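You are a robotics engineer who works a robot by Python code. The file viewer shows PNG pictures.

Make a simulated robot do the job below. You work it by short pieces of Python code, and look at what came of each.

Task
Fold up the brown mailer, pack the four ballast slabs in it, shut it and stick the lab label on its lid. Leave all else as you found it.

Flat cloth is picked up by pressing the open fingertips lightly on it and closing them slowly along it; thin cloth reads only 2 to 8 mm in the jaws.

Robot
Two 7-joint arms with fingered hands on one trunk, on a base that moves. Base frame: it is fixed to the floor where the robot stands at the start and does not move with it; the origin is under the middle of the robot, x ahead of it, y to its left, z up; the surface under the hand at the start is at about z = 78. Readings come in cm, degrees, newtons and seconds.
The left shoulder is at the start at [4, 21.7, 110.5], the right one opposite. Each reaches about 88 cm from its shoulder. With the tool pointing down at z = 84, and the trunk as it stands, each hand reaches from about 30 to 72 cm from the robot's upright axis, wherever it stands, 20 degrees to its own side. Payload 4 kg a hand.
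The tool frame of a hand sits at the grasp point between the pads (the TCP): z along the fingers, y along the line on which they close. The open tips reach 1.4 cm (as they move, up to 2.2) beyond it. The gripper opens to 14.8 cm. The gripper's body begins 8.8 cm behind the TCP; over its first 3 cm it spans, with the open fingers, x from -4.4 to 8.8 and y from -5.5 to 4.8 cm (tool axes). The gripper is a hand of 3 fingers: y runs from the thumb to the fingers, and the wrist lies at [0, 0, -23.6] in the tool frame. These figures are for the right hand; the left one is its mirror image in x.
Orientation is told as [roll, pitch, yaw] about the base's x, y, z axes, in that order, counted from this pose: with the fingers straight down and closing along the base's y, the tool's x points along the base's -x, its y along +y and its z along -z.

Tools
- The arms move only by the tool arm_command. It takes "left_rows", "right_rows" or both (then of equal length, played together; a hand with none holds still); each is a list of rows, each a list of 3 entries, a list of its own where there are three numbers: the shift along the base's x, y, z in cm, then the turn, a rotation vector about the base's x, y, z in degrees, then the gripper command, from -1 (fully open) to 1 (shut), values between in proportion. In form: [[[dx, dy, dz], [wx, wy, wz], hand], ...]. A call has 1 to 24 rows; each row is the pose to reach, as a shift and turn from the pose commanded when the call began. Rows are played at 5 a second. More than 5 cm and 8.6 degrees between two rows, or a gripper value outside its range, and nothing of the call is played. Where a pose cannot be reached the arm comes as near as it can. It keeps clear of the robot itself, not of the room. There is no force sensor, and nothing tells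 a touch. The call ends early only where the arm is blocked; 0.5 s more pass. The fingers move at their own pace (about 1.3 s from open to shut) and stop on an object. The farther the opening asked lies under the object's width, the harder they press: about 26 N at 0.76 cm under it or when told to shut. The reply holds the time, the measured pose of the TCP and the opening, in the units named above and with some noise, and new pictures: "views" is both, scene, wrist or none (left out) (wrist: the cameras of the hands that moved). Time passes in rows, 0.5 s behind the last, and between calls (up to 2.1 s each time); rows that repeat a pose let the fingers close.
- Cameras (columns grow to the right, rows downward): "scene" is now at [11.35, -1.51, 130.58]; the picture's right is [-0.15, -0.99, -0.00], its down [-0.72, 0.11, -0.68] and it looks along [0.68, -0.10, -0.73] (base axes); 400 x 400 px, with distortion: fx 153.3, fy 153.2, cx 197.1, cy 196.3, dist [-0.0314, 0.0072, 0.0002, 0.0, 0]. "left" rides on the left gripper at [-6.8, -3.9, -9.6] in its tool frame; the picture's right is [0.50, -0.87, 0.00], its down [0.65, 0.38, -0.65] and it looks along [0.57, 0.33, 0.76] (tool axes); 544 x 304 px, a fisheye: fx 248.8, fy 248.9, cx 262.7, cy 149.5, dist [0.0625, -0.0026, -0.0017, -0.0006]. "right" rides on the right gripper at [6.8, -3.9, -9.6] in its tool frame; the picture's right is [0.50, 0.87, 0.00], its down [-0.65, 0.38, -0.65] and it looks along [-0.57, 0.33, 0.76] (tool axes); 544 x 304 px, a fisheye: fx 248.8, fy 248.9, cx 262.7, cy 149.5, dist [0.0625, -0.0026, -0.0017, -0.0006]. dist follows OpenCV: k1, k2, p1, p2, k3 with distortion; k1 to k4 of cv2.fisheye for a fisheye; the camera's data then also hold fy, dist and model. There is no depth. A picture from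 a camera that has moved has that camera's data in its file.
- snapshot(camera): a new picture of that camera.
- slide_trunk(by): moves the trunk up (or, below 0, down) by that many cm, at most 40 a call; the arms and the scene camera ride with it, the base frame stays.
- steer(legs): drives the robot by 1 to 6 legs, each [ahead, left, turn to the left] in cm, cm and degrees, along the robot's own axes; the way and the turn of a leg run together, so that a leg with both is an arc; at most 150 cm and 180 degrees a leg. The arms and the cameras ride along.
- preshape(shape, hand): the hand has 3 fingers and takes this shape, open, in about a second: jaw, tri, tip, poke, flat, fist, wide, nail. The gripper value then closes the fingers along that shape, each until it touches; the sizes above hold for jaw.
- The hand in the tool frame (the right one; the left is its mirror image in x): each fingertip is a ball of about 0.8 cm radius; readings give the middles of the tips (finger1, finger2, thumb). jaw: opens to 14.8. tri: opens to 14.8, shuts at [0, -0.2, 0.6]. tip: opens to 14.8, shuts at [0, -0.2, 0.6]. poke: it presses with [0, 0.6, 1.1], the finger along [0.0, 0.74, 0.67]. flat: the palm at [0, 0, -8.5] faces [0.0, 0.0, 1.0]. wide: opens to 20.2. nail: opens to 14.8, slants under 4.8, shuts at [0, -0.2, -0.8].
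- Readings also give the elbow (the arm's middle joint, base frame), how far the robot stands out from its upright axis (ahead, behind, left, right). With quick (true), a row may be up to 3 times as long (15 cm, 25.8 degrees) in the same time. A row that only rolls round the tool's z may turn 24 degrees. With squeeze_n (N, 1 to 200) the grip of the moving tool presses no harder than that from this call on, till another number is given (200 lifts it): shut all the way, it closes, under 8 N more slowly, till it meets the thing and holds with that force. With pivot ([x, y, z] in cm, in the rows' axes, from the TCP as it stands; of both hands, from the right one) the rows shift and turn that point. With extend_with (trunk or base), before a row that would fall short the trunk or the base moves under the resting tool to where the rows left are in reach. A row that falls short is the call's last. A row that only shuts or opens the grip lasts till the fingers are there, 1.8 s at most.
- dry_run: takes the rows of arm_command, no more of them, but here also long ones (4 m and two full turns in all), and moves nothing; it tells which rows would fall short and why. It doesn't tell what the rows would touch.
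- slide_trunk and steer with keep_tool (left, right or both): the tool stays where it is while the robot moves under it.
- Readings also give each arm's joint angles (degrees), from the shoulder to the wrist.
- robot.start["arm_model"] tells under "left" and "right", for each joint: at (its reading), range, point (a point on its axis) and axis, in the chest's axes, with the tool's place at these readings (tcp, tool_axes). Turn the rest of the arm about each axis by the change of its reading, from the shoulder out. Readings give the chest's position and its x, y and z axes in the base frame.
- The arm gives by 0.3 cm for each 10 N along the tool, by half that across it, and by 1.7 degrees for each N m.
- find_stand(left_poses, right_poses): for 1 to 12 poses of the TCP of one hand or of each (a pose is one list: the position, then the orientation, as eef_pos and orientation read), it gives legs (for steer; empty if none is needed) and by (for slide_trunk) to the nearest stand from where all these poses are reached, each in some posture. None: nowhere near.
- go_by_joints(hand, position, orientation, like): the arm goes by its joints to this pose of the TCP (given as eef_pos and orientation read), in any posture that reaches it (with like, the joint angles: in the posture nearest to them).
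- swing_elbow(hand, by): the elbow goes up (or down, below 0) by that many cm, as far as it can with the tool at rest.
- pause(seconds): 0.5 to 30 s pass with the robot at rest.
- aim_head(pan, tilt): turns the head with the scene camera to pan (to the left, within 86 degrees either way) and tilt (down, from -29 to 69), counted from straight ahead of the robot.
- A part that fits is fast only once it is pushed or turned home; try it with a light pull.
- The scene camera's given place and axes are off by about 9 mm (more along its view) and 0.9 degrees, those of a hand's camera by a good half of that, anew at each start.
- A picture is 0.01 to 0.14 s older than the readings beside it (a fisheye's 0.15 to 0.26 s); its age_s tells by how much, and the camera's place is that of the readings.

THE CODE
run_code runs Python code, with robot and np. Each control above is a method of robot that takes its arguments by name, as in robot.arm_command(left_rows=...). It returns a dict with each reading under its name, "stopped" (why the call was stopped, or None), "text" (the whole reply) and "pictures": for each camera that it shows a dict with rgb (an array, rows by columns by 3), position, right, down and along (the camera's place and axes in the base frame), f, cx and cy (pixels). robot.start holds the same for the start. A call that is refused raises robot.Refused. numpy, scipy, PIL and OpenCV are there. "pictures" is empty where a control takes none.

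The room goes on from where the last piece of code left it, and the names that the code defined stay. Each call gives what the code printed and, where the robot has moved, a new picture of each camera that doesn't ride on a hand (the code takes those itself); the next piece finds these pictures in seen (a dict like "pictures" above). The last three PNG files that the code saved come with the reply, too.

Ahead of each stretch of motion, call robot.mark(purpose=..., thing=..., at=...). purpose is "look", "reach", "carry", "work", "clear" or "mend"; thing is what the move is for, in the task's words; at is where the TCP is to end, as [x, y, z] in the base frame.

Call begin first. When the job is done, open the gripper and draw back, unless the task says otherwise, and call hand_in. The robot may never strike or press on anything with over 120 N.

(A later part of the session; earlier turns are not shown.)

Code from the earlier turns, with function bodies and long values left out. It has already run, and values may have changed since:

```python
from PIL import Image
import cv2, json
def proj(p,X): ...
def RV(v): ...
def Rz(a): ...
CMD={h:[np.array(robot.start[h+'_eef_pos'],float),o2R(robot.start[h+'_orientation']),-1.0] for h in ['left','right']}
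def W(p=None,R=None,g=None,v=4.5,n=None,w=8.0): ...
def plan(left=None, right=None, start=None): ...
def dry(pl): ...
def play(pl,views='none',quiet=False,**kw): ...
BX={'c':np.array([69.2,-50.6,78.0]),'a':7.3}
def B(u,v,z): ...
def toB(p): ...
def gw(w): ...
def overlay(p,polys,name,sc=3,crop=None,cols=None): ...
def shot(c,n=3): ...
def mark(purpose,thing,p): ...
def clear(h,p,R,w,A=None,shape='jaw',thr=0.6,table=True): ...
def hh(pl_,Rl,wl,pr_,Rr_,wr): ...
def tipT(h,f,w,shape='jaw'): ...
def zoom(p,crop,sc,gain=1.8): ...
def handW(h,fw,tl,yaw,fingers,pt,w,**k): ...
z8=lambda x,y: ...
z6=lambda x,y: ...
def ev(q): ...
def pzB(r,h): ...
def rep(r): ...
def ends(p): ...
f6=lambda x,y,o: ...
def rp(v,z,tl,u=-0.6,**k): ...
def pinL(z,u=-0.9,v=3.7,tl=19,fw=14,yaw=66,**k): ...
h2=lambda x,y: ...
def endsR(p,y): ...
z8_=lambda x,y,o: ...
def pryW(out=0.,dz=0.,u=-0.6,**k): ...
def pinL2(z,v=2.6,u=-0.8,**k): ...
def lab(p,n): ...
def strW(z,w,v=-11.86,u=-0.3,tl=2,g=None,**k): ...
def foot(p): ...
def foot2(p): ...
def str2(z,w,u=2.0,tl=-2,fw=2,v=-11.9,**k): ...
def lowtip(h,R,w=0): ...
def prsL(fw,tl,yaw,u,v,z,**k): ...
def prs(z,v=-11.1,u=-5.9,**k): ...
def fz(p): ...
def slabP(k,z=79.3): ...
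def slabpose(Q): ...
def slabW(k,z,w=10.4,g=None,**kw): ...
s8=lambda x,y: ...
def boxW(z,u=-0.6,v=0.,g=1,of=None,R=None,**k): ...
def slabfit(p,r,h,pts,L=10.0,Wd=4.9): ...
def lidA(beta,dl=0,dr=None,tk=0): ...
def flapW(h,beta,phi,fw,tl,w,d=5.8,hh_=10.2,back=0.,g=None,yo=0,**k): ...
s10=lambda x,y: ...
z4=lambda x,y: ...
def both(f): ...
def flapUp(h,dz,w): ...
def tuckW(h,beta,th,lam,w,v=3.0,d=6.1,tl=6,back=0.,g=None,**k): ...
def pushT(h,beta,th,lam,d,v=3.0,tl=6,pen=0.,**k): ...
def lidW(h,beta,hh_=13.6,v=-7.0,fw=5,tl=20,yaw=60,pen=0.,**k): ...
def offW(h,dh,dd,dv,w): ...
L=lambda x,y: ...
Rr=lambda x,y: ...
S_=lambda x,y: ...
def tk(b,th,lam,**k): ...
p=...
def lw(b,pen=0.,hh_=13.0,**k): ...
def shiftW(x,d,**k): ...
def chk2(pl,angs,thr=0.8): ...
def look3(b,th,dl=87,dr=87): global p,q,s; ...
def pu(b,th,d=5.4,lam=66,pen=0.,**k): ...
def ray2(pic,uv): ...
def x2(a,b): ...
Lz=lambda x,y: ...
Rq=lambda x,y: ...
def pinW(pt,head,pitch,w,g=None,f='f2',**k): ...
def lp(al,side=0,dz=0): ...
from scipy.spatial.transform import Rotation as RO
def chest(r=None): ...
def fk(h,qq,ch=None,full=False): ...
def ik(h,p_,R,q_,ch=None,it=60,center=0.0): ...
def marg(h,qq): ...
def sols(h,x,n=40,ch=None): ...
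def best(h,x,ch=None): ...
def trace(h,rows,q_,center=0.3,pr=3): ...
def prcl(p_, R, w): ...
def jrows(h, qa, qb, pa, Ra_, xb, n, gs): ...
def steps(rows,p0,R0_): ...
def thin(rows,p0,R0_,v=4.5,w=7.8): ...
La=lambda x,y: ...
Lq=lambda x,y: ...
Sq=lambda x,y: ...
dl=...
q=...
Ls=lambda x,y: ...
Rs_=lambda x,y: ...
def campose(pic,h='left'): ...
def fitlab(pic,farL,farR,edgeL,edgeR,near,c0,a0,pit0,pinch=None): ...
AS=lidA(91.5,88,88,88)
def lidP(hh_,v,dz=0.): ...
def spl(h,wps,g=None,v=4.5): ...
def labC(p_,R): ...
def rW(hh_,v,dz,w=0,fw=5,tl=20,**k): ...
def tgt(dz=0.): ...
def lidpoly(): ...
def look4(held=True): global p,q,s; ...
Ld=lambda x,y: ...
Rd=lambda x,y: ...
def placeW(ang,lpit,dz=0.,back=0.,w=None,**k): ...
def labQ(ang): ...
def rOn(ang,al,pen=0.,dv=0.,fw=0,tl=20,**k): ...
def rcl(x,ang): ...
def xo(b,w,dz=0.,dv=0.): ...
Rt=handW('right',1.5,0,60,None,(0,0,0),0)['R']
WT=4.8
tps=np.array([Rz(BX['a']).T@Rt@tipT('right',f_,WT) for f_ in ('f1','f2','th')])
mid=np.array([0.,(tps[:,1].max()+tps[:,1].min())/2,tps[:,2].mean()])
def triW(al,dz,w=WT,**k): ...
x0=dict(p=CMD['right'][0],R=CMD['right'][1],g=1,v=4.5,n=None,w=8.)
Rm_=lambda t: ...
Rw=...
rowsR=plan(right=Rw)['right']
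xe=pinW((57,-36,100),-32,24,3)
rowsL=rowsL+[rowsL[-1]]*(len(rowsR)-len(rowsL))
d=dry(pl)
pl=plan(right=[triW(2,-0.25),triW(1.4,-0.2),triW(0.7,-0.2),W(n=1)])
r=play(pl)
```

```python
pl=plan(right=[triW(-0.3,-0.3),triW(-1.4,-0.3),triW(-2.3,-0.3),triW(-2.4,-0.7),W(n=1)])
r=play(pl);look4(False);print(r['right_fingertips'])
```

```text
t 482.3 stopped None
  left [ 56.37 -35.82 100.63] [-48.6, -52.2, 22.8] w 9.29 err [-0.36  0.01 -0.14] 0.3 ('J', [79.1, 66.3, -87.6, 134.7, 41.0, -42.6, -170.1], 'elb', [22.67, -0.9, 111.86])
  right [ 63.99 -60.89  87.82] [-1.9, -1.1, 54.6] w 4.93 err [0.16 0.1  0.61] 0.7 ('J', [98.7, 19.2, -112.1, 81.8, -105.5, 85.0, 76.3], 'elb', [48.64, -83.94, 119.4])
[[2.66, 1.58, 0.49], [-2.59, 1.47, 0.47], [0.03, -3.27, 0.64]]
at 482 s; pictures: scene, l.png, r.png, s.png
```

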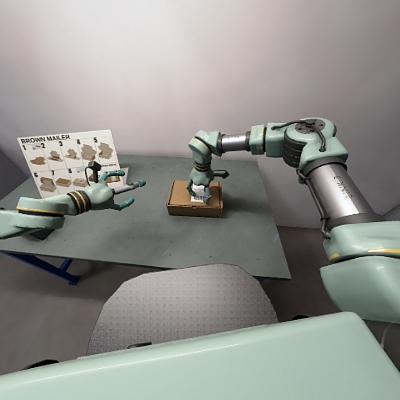

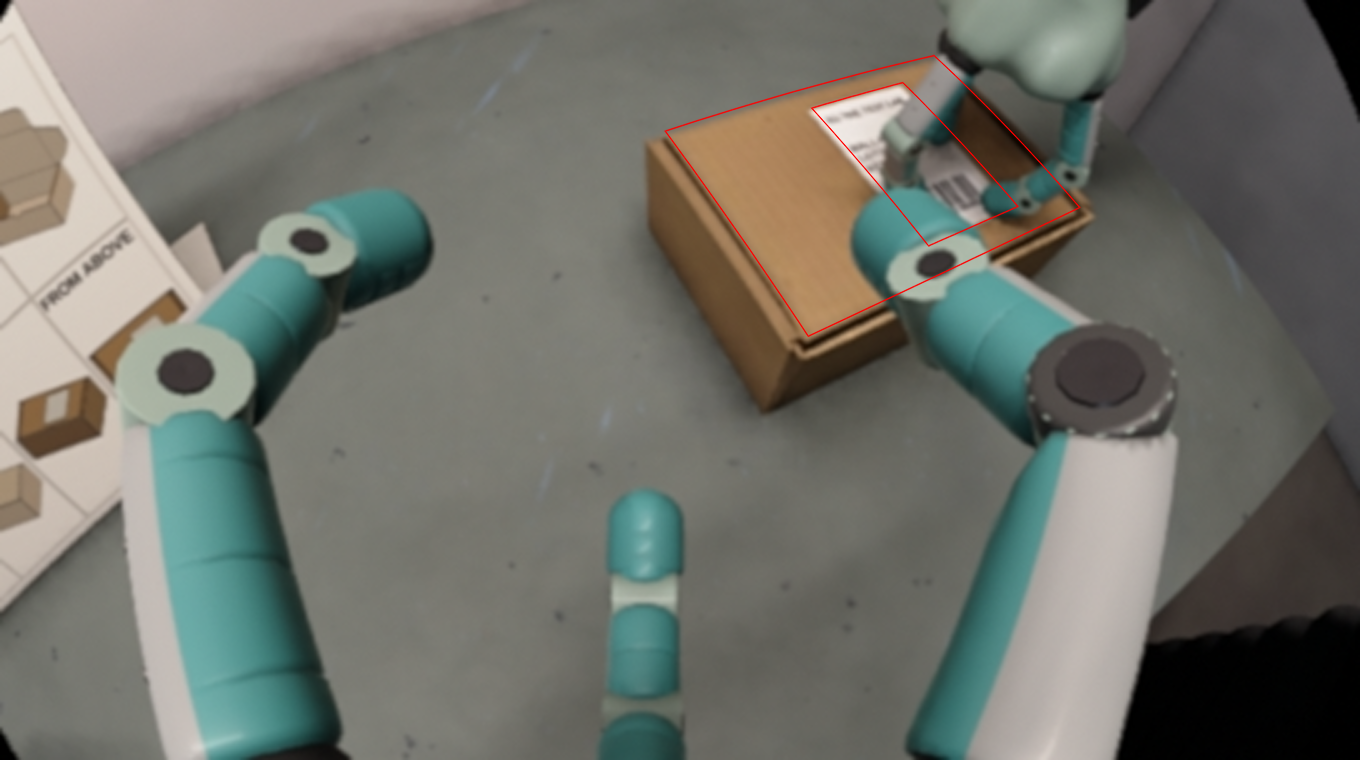

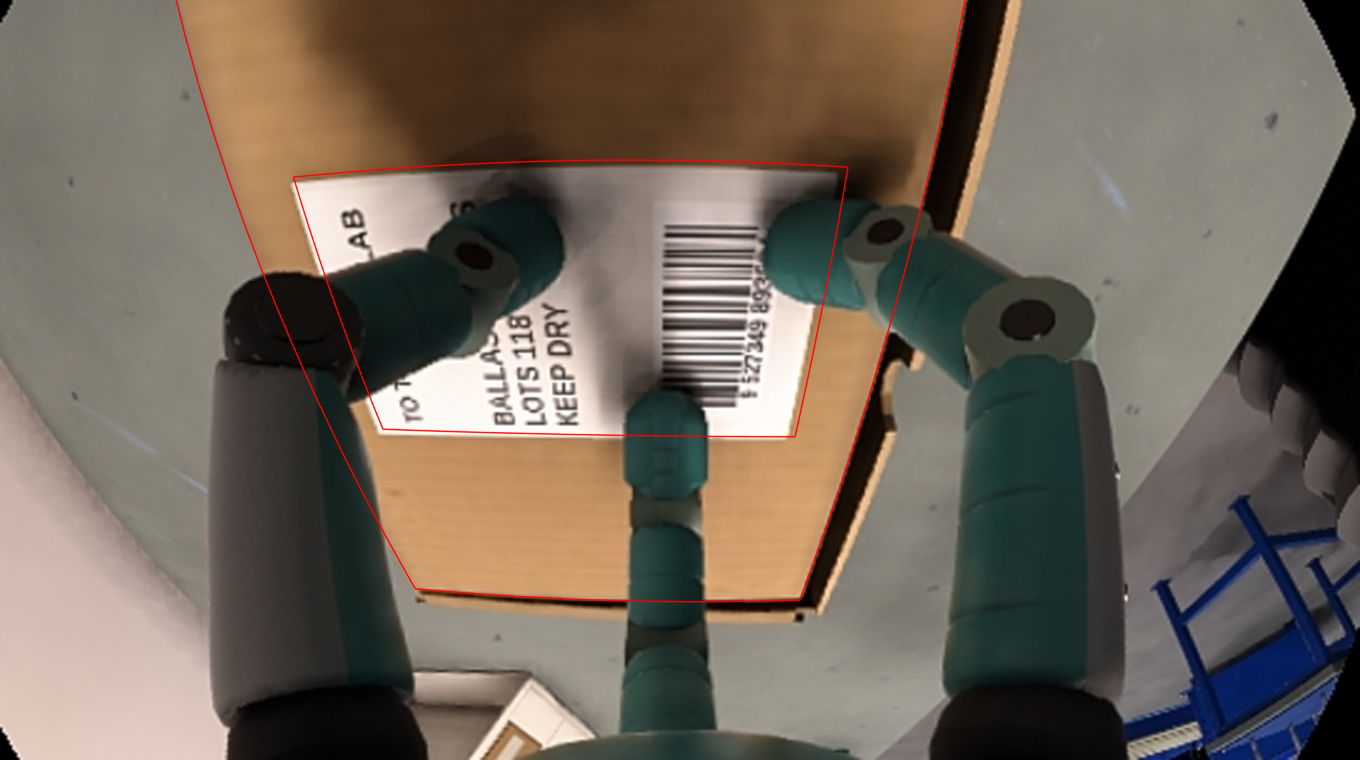

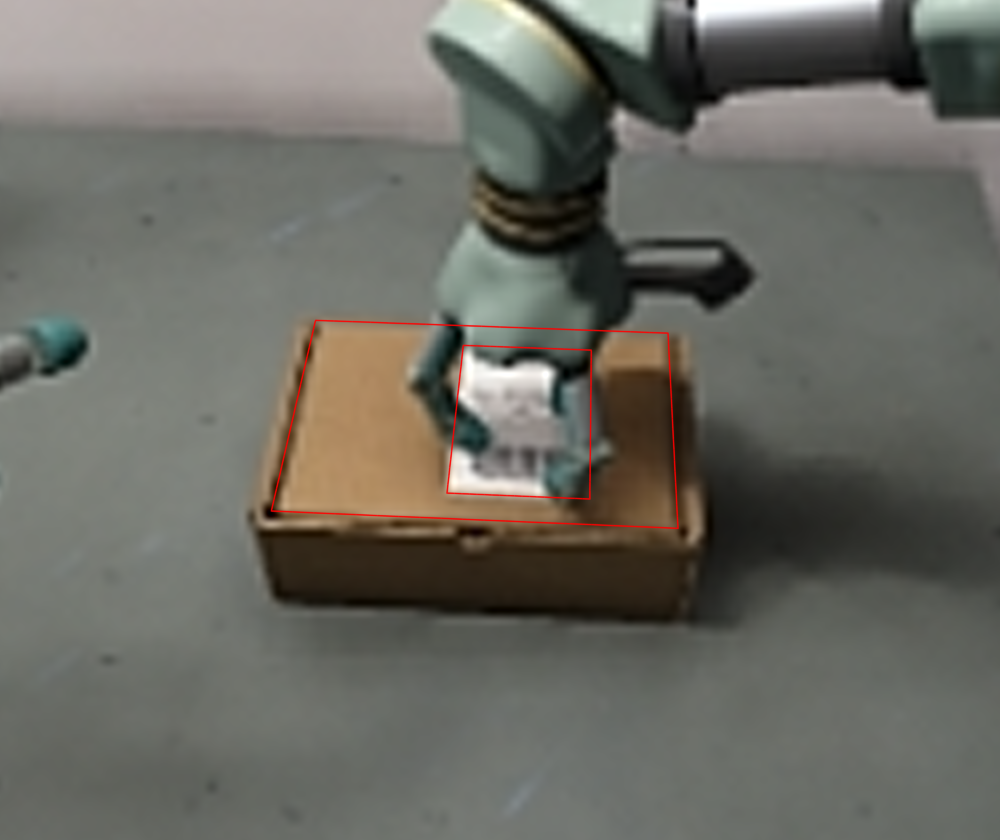

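```python
x0=dict(p=CMD['right'][0],R=CMD['right'][1],g=gw(WT),v=4.5,n=None,w=8.)
Re=handW('right',8,15,60,None,(0,0,0),0)['R']
Rw=[shiftW(x0,(0,0,2.0)),shiftW(x0,(-0.3,-0.8,5.5)),W(B(-3.5,-8,20),RV(0.5*RO.from_matrix(Re@x0['R'].T).as_rotvec(degrees=True))@x0['R'],gw(7)),W(B(-5,-18,27),Re,-1),W(n=1)]
pl=plan(right=Rw,left=[W(g=gw(11)),W(g=gw(13)),W(g=-1)]);d=dry(pl)
if 'every row' in d['text']:
    mark('clear','mailer',pl['right'][-1][0]);r=play(pl)
    p=shot('left',4);q=shot('right',4);s=shot('scene',4)
    Image.fromarray(zoom(p,(240,10,460,180),6,1.3)).save('l.png');Image.fromarray(zoom(q,(0,0,544,304),2,1.2)).save('r.png');Image.fromarray(zoom(s,(0,110,280,260),5,1.3)).save('s.png')
```

```text
8 rows; every row is in reach
left fingertips at the last pose, as now bent (base frame): [[60.6, -32.7, 103.0], [55.3, -34.9, 95.5], [55.6, -40.7, 103.0]]
right fingertips at the last pose, as now bent (base frame): [[57.2, -76.8, 103.7], [60.2, -72.7, 105.3], [62.8, -77.4, 104.4]]
t 485.6 stopped None
  left [ 56.38 -35.83 100.64] [-48.4, -52.2, 22.9] w 14.83 err [-0.35  0.   -0.13] 0.1 ('J', [79.1, 66.6, -87.7, 134.7, 40.9, -42.3, -170.3], 'elb', [22.32, -1.18, 111.85])
  right [ 59.91 -75.7  105.05] [0.3, -16.9, 55.6] w 14.76 err [-0.   -0.12  0.05] 0.2 ('J', [116.9, 52.3, -104.7, 104.1, -99.2, 90.2, 63.3], 'elb', [37.99, -102.78, 125.86])
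at 486 s; pictures: scene, l.png, r.png, s.png
```

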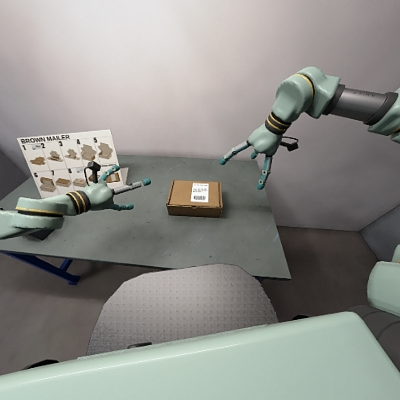

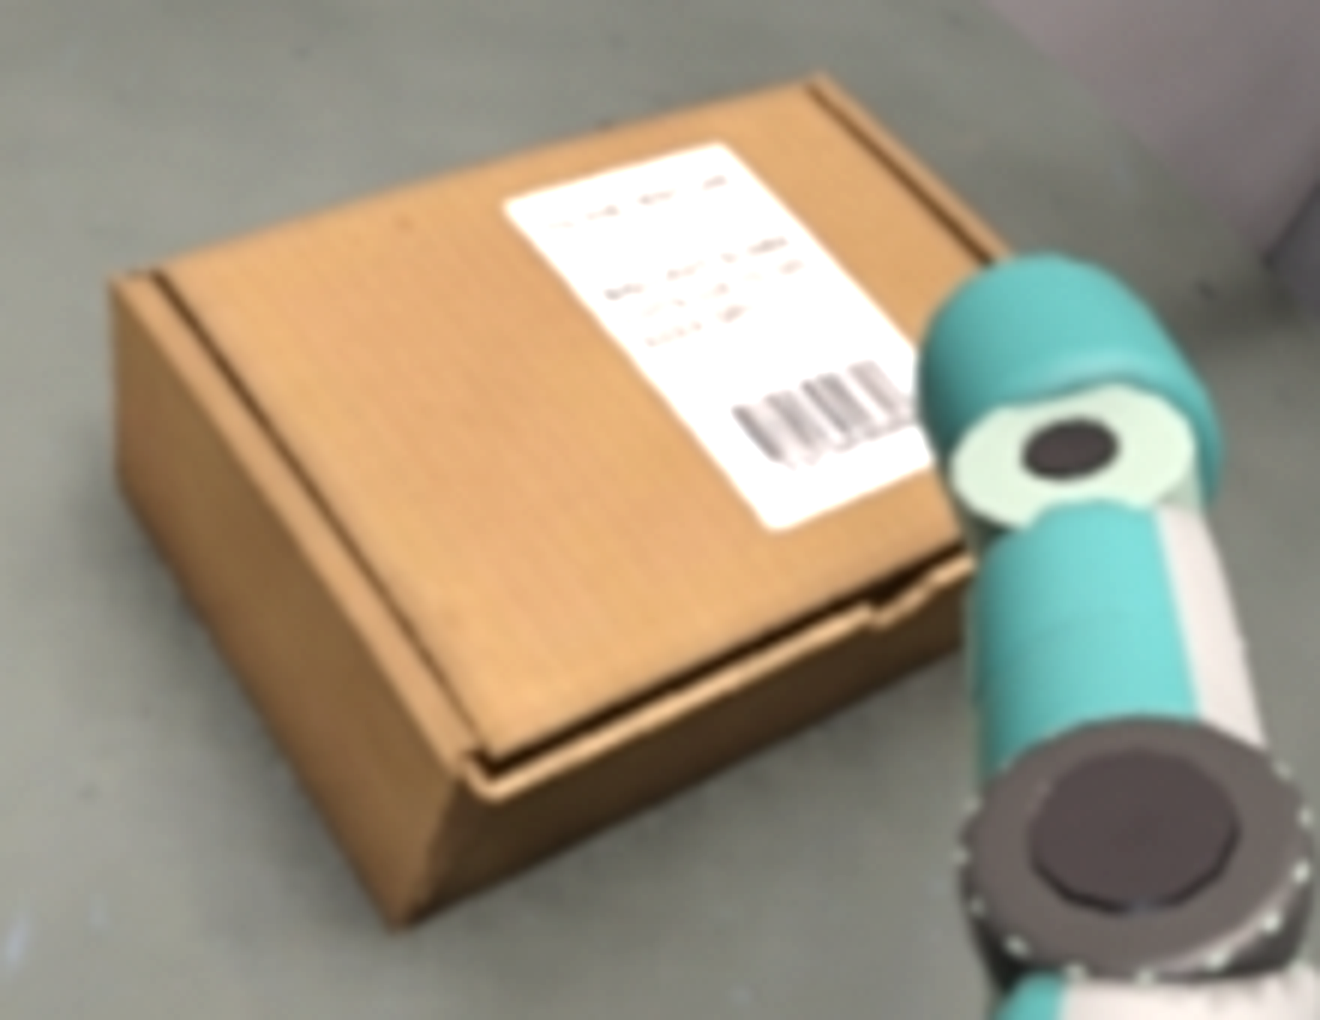

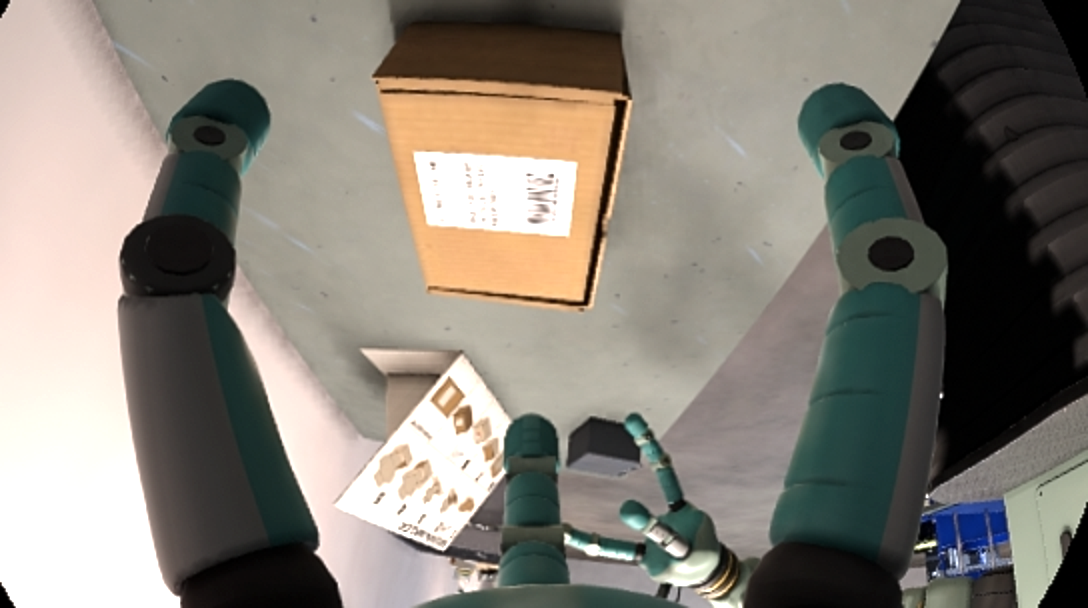

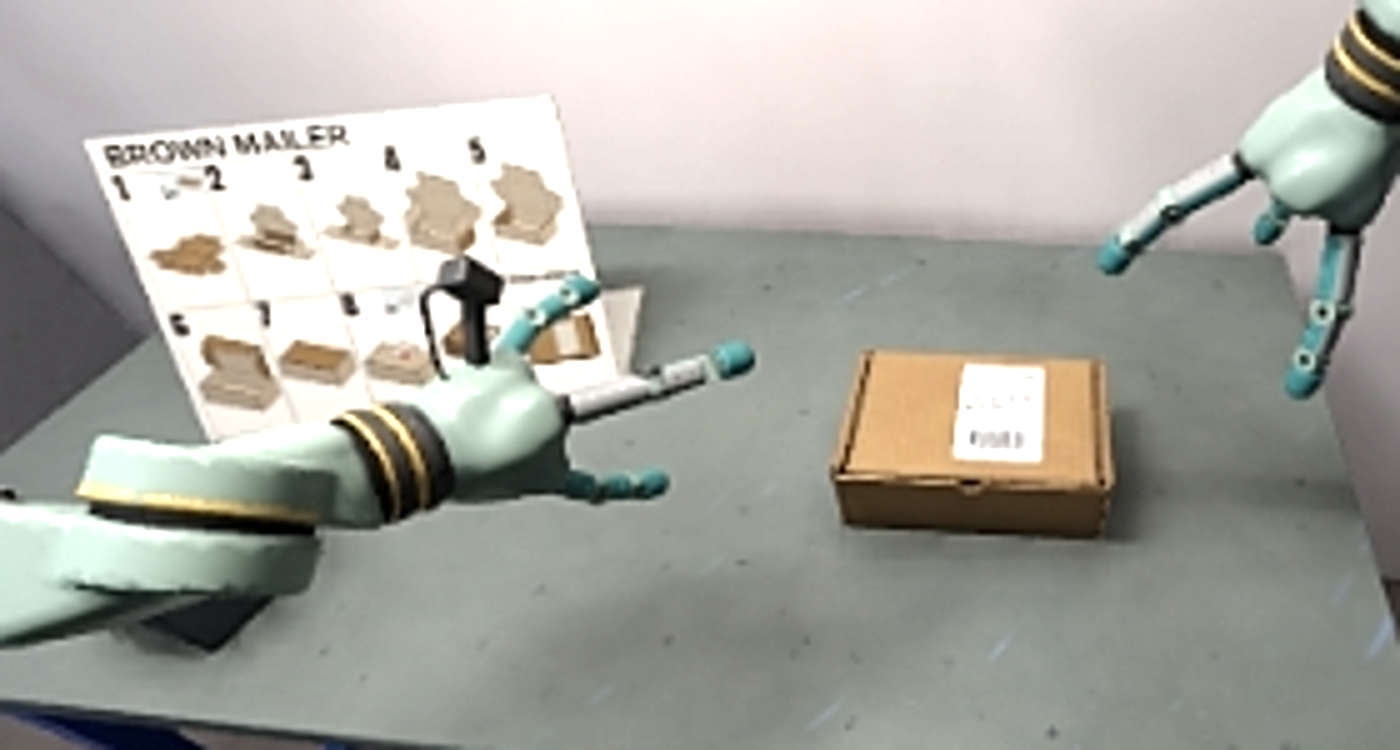

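```python
robot.pause(seconds=4)
p2=shot('left',4);q2=shot('right',4)
def shiftof(a,b,crop):
    f=lambda x:cv2.cvtColor(x['rgb'][crop[1]:crop[3],crop[0]:crop[2]].astype(np.uint8),cv2.COLOR_RGB2GRAY).astype(np.float32)
    return np.round(cv2.phaseCorrelate(f(a),f(b))[0],2)
print('label/lid front',shiftof(p,p2,(345,60,392,105)),'front corner',shiftof(p,p2,(300,115,350,150)),'back corner',shiftof(p,p2,(250,45,290,80)),'right',shiftof(q,q2,(255,35,325,130)))
overlay(q2,[proj(q2,dl(x)) for x in (tgt(),lidpoly())],'r.png',6,(170,0,340,170))
Image.fromarray(zoom(p2,(240,10,460,180),5,1.1)).save('l.png')
```

```text
label/lid front [-0.17  0.42] front corner [-0.34  0.11] back corner [-0.36 -0.04] right [ 0.15 -0.01]
at 490 s; pictures: scene, r.png, l.png
```

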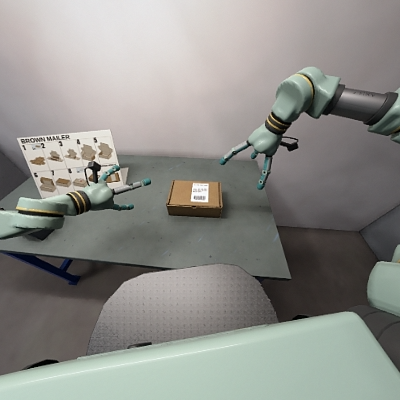

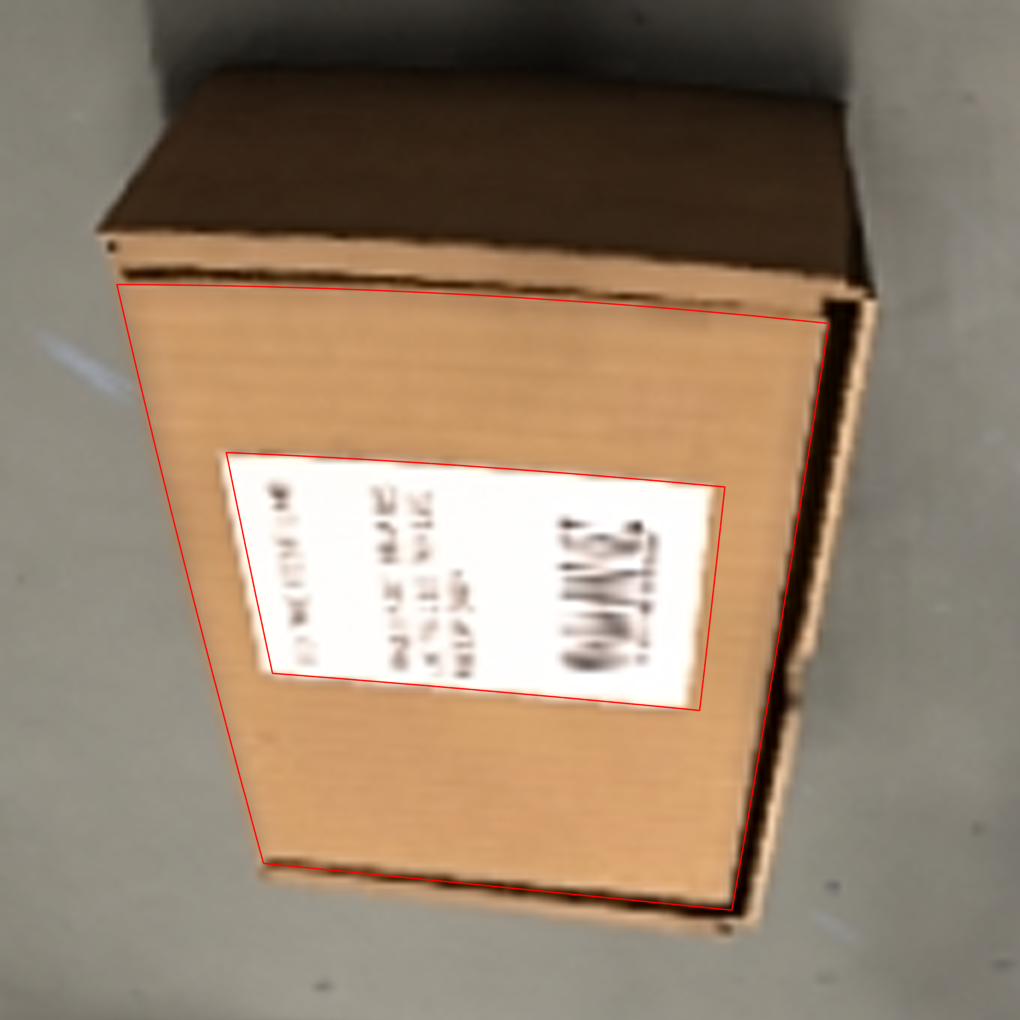

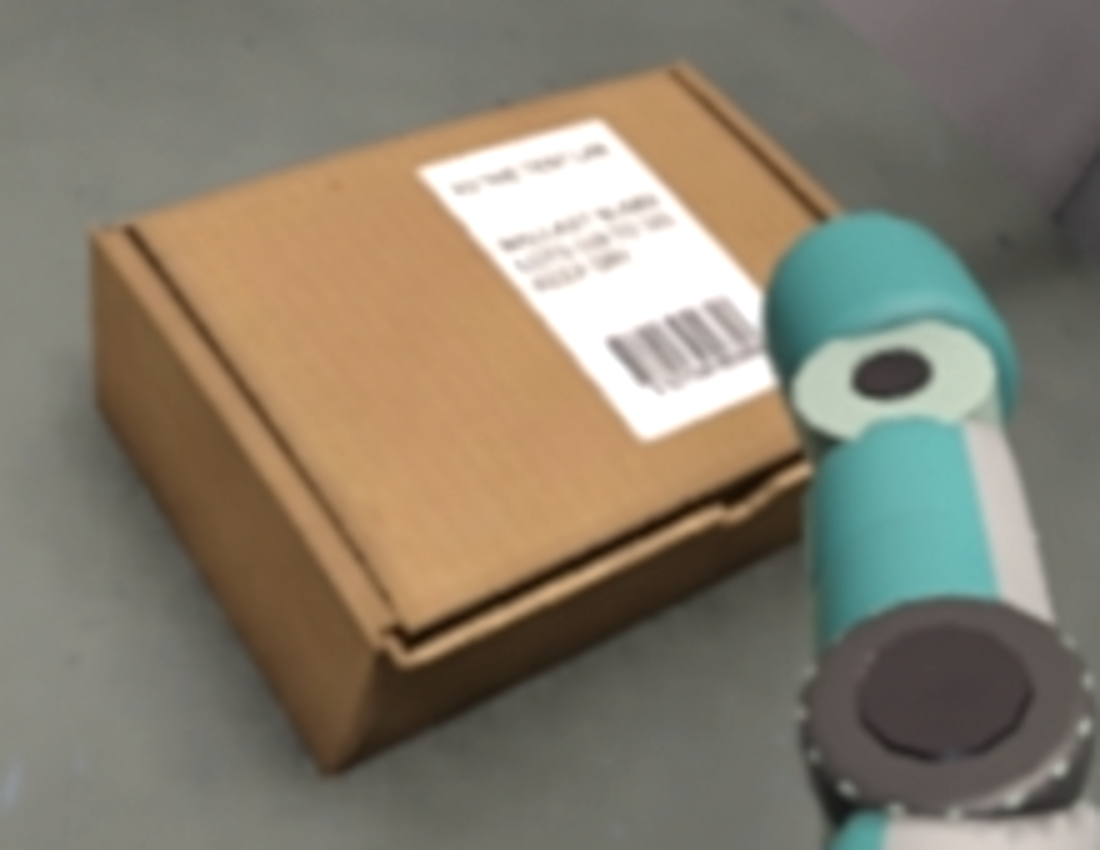

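Request:
hand_in()

```text
Handed in.
```

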